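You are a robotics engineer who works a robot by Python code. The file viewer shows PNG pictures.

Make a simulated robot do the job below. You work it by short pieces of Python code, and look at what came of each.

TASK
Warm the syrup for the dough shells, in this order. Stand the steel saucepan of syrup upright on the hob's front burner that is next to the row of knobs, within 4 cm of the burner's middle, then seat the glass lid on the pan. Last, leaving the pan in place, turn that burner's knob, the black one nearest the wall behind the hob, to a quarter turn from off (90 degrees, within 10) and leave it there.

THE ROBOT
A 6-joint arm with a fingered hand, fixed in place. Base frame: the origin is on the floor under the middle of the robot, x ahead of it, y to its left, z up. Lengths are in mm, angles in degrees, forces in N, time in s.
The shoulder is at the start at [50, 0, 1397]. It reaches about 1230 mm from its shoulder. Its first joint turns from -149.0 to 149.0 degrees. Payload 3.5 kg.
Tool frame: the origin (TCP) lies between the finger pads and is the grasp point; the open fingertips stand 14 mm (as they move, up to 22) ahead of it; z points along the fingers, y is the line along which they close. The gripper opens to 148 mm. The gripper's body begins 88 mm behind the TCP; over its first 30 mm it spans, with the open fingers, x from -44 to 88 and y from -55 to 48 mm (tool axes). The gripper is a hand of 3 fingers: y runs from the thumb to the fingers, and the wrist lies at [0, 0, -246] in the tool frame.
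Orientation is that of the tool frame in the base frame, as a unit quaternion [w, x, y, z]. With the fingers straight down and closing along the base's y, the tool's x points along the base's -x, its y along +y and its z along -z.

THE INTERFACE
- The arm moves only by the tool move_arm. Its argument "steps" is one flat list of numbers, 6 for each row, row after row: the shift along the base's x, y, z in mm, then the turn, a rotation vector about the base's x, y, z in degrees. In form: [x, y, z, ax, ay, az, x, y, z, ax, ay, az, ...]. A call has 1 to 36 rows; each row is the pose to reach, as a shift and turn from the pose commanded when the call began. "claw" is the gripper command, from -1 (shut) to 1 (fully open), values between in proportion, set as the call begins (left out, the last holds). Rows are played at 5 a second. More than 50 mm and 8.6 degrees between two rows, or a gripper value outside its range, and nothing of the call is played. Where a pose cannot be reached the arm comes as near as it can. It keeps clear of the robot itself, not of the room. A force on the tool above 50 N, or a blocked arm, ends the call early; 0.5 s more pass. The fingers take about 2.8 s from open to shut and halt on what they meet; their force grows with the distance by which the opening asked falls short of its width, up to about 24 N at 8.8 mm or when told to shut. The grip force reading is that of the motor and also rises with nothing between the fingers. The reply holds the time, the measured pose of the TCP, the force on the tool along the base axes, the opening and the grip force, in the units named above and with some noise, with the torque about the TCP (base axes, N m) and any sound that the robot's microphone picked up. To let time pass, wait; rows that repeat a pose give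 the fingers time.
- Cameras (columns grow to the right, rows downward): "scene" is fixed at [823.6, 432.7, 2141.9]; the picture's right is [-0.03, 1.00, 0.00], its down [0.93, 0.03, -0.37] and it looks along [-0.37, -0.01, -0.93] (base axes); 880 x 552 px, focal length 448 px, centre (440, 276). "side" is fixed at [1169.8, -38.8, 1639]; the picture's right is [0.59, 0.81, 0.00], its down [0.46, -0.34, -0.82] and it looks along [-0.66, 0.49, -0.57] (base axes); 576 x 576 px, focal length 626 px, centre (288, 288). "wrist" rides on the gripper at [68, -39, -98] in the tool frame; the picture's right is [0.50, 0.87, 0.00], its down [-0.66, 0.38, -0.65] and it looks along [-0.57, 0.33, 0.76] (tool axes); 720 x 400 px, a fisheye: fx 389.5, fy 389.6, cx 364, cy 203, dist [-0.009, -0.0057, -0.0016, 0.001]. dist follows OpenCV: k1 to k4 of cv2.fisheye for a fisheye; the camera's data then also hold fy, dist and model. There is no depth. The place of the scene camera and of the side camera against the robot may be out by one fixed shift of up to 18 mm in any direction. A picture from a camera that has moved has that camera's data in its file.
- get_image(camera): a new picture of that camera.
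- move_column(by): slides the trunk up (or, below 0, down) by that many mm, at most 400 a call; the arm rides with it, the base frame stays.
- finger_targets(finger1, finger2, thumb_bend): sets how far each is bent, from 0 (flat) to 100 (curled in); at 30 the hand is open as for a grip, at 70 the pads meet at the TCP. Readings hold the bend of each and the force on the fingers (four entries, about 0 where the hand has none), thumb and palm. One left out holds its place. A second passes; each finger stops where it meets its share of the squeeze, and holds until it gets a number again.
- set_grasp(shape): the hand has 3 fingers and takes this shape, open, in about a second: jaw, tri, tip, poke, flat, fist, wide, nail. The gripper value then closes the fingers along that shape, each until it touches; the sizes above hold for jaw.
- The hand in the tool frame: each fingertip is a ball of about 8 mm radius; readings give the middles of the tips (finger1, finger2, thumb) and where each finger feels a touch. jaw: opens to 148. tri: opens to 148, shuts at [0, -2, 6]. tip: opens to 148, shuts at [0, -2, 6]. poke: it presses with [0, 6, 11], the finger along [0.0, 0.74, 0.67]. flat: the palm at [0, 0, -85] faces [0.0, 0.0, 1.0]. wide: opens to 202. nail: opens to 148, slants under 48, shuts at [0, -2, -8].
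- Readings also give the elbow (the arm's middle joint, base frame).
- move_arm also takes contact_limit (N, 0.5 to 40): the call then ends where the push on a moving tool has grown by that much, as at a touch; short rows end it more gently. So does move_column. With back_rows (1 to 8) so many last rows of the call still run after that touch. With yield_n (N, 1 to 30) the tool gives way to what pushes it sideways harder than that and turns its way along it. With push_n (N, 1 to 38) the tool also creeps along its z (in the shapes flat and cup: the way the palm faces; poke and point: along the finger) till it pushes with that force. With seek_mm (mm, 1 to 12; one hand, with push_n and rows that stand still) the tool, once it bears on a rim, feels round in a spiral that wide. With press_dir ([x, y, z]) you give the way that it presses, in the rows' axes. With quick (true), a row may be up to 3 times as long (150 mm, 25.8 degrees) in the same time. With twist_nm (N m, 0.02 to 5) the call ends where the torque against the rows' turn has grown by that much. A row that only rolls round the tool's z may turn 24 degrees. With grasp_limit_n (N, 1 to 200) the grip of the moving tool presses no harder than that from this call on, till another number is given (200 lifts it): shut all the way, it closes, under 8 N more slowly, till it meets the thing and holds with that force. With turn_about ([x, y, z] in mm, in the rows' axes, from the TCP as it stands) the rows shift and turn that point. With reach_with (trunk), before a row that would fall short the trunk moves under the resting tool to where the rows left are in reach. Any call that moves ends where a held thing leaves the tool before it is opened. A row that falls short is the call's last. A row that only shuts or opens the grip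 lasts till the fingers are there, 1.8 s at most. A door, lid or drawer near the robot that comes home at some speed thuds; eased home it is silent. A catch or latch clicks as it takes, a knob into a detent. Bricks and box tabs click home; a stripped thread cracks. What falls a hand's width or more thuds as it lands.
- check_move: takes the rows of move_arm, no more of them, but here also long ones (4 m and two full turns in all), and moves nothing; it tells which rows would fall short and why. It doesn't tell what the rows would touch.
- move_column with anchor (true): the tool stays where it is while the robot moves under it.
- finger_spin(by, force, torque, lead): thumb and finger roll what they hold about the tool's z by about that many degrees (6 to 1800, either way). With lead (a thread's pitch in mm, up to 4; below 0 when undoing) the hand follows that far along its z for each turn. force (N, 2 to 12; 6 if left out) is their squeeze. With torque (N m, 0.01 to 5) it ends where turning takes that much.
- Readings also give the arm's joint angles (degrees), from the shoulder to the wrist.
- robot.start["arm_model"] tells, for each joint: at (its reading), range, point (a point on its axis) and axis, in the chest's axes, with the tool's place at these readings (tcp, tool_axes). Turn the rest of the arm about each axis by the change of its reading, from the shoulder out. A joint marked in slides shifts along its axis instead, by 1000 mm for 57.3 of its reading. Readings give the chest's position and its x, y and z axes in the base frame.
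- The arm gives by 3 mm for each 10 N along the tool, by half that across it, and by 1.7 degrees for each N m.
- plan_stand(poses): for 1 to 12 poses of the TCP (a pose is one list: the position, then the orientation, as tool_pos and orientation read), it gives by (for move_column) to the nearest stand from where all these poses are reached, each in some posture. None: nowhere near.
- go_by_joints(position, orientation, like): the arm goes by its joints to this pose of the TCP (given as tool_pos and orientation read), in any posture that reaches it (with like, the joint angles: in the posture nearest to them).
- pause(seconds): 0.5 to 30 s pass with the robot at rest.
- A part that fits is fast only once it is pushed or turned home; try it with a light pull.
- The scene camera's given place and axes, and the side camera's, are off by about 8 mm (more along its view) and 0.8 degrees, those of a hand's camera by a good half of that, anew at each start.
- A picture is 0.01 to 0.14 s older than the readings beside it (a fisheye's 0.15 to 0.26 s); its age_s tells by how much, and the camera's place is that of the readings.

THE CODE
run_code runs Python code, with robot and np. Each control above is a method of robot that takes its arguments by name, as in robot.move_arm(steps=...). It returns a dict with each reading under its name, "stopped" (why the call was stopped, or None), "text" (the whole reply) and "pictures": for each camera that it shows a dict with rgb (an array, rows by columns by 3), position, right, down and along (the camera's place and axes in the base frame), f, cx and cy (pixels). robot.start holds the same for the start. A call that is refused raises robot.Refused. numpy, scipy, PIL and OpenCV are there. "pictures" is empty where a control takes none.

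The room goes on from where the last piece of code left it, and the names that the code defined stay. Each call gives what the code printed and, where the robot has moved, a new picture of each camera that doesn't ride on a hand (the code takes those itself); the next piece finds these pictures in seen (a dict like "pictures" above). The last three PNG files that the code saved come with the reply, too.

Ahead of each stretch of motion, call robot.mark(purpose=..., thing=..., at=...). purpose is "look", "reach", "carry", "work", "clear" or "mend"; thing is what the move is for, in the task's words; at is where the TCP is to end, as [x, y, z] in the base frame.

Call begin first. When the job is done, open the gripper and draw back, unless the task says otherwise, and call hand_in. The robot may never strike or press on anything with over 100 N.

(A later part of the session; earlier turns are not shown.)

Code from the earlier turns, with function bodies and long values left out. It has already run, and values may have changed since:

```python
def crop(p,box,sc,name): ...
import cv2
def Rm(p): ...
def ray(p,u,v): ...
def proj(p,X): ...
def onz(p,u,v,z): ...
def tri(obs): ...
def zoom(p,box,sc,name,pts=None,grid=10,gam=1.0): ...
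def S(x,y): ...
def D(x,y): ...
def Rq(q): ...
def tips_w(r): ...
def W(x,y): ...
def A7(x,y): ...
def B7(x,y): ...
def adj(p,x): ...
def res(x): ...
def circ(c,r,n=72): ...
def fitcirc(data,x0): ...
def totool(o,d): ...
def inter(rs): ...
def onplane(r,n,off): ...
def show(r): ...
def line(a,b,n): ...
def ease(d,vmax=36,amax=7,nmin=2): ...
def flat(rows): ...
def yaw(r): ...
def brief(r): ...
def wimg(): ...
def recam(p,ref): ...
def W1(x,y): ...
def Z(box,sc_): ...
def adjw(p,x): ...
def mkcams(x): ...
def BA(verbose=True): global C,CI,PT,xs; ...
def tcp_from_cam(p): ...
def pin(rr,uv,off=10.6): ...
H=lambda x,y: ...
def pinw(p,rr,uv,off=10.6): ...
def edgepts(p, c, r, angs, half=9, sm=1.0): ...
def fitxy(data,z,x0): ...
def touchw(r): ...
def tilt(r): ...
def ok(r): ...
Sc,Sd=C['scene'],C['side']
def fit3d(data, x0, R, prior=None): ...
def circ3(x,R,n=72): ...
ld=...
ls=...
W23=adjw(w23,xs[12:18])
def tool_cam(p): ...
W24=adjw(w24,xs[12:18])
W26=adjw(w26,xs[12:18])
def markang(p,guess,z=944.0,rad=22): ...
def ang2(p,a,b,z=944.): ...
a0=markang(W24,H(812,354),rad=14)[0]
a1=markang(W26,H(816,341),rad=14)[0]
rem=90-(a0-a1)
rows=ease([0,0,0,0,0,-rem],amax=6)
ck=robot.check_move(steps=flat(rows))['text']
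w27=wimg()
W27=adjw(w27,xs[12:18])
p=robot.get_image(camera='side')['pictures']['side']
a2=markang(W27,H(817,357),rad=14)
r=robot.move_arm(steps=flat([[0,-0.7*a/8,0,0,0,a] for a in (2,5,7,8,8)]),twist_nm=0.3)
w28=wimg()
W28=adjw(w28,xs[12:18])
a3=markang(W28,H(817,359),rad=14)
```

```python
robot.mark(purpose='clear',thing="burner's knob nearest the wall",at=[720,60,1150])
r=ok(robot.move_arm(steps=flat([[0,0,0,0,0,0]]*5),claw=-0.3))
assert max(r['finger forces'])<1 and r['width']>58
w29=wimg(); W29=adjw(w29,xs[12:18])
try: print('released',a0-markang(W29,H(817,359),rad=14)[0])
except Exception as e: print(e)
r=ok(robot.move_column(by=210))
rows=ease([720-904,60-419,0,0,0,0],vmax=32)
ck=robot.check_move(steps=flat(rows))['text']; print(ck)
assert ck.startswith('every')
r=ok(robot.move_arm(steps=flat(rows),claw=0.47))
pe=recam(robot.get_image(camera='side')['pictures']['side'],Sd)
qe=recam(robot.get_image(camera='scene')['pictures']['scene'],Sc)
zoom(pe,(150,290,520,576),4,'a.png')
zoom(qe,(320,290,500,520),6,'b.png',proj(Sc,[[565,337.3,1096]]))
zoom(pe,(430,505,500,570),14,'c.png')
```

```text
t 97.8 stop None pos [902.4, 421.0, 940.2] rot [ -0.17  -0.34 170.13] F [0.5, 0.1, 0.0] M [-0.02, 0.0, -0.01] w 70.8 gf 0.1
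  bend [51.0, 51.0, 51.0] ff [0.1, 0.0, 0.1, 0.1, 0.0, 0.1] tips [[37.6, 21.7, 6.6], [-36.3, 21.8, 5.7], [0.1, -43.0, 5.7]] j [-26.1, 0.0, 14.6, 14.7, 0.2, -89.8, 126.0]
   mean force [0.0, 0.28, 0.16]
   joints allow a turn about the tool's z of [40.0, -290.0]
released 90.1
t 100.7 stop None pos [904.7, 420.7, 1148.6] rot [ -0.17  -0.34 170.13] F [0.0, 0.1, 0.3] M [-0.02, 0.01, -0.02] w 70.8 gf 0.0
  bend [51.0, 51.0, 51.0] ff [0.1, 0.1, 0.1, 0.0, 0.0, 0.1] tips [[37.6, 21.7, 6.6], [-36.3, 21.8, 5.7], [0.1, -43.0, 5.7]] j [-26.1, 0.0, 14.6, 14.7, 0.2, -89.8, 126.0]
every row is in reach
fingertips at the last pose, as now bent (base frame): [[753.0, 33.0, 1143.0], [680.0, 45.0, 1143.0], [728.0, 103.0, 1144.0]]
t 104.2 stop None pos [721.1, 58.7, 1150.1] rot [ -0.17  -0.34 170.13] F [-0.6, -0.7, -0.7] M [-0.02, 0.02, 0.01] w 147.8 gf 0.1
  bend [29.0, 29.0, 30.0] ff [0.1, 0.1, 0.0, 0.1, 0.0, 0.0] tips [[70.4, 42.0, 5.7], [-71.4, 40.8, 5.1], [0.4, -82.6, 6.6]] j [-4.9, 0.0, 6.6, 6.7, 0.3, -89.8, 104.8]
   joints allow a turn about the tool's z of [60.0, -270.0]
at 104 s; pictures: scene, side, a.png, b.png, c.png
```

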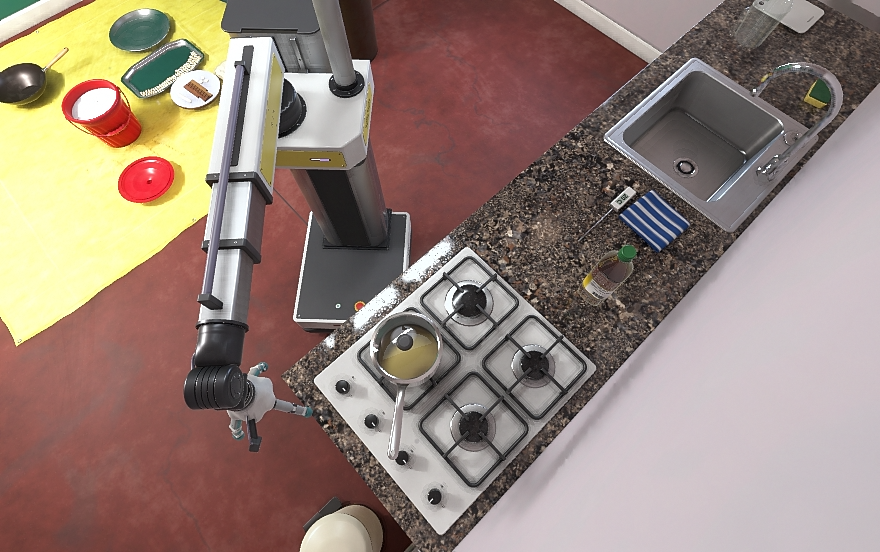

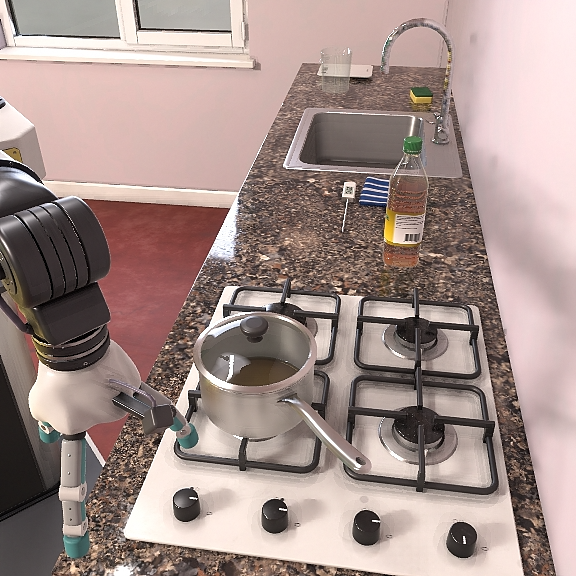

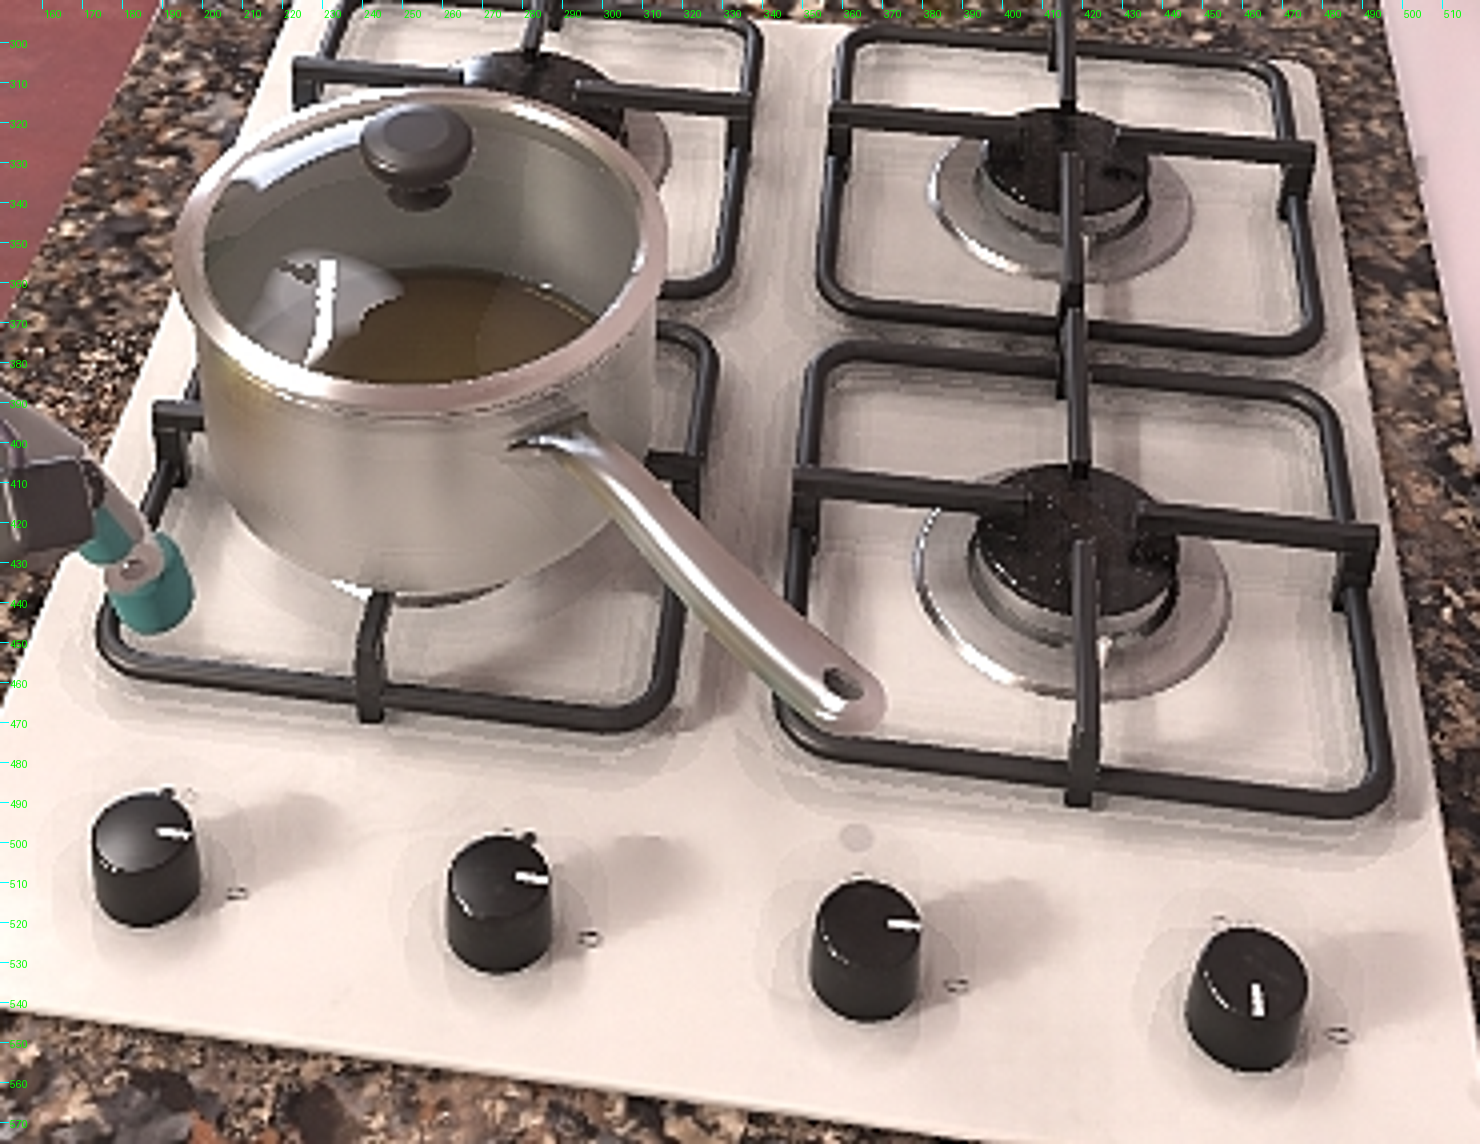

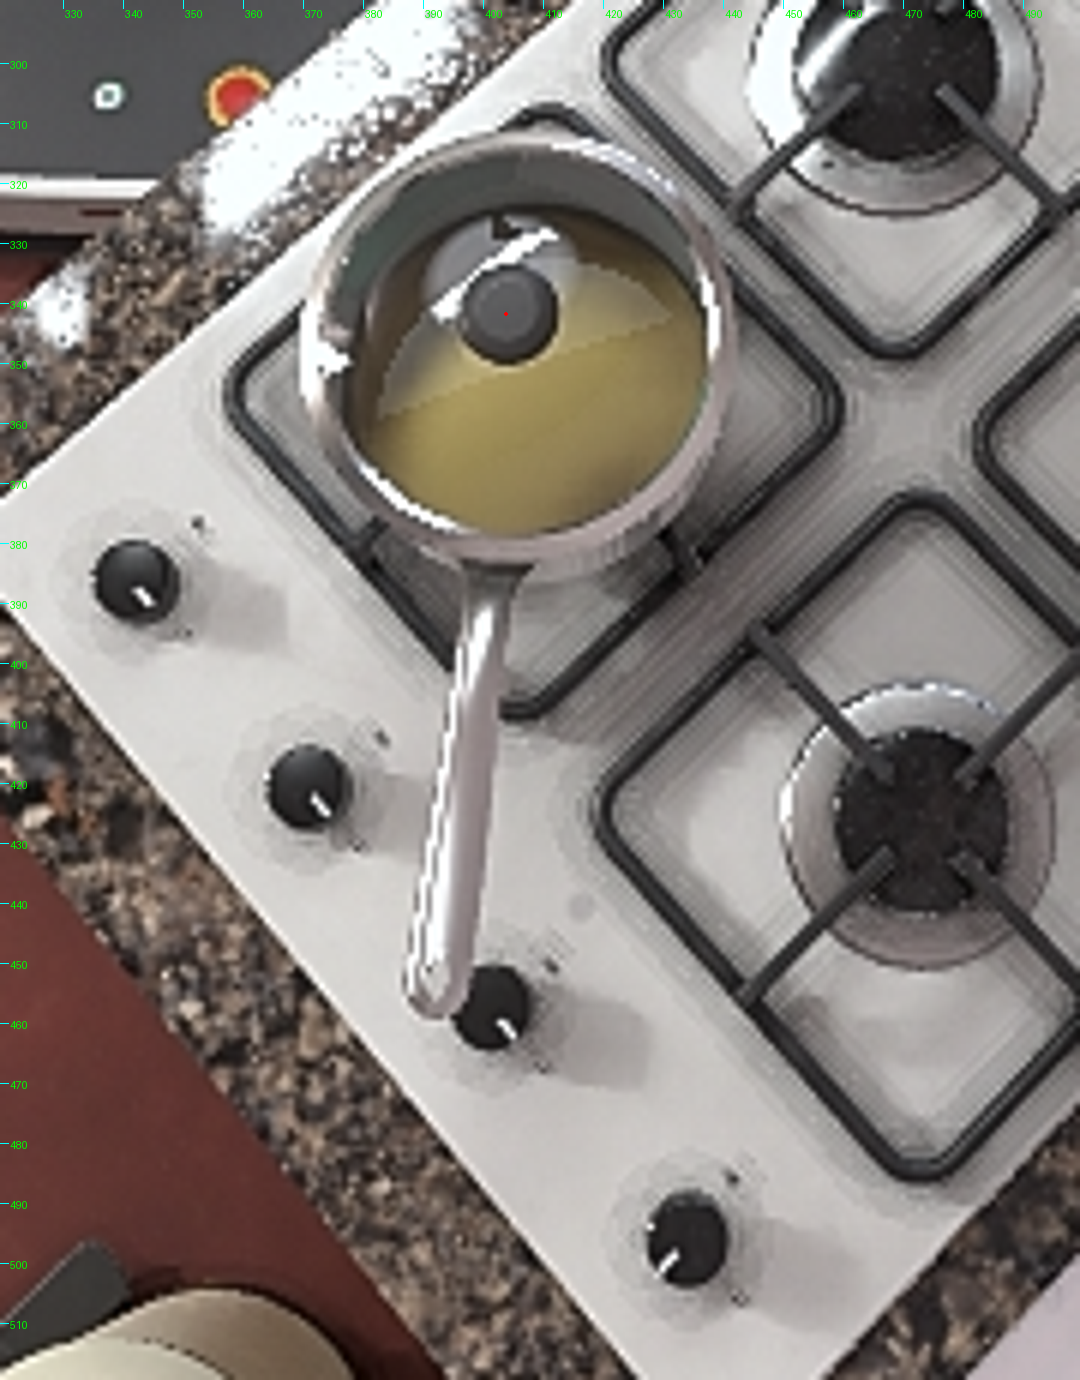

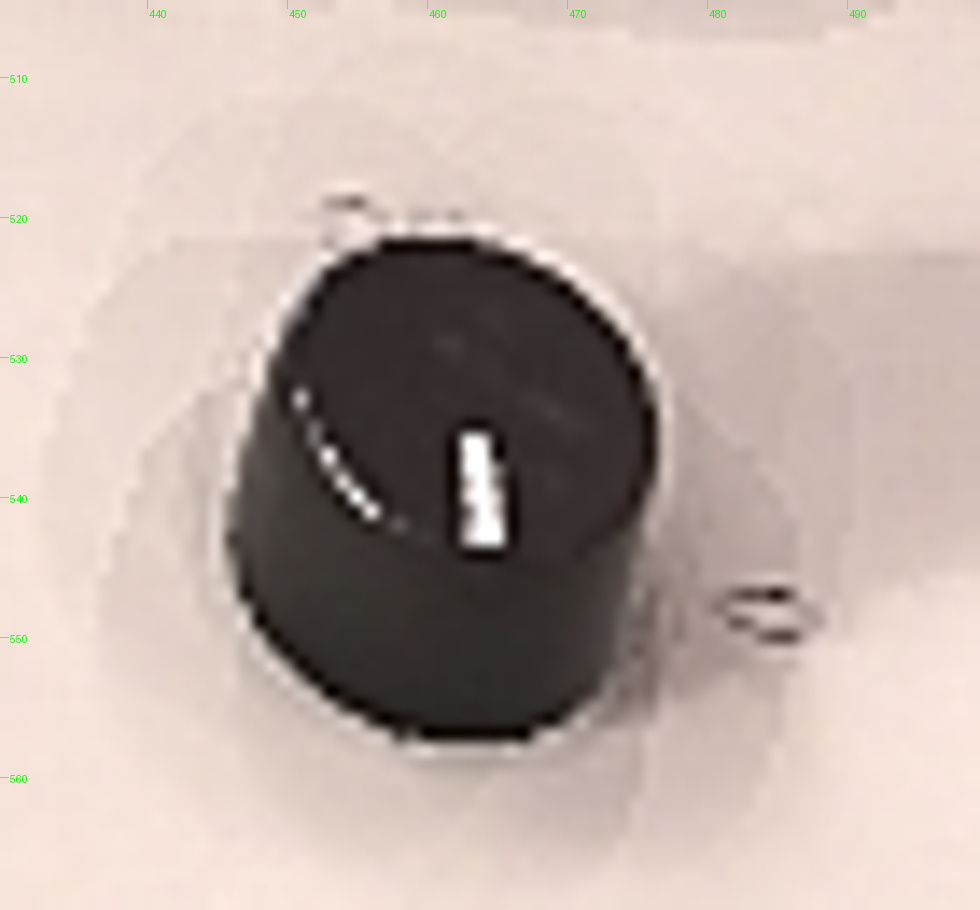

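```python
z14=Z((430,505),14); z12=Z((420,495),12)
print('off',ang2(Sd,z12(582,455),z12(685,466),942.5),'now',ang2(Sd,z14(474,432),z14(486,546),942.5))
z4=Z((150,290),4); z6=Z((320,290),6)
print('lid knob',tri([(Sd,*z4(416,143)),(Sc,*z6(509,314))]))
ld2=ld+[z4(300,112),z4(380,90)]
print('lid',fit3d([(Sd,ld2,1),(Sc,ls+[z6(520,131),z6(420,152),z6(335,230),z6(300,350)],.6)],[567,338,1052,0,0],90)[0])
```

```text
off 46.2 now -44.3
lid knob (array([ 564.62,  338.58, 1094.71]), [array([-0.1, -0. ]), array([0. , 0.1])])
lid [ 564.12  338.81 1050.15    0.59    1.01]
at 104 s; pictures: none, as the robot has not moved
```

Request:
hand_in()

```text
Handed in.
```

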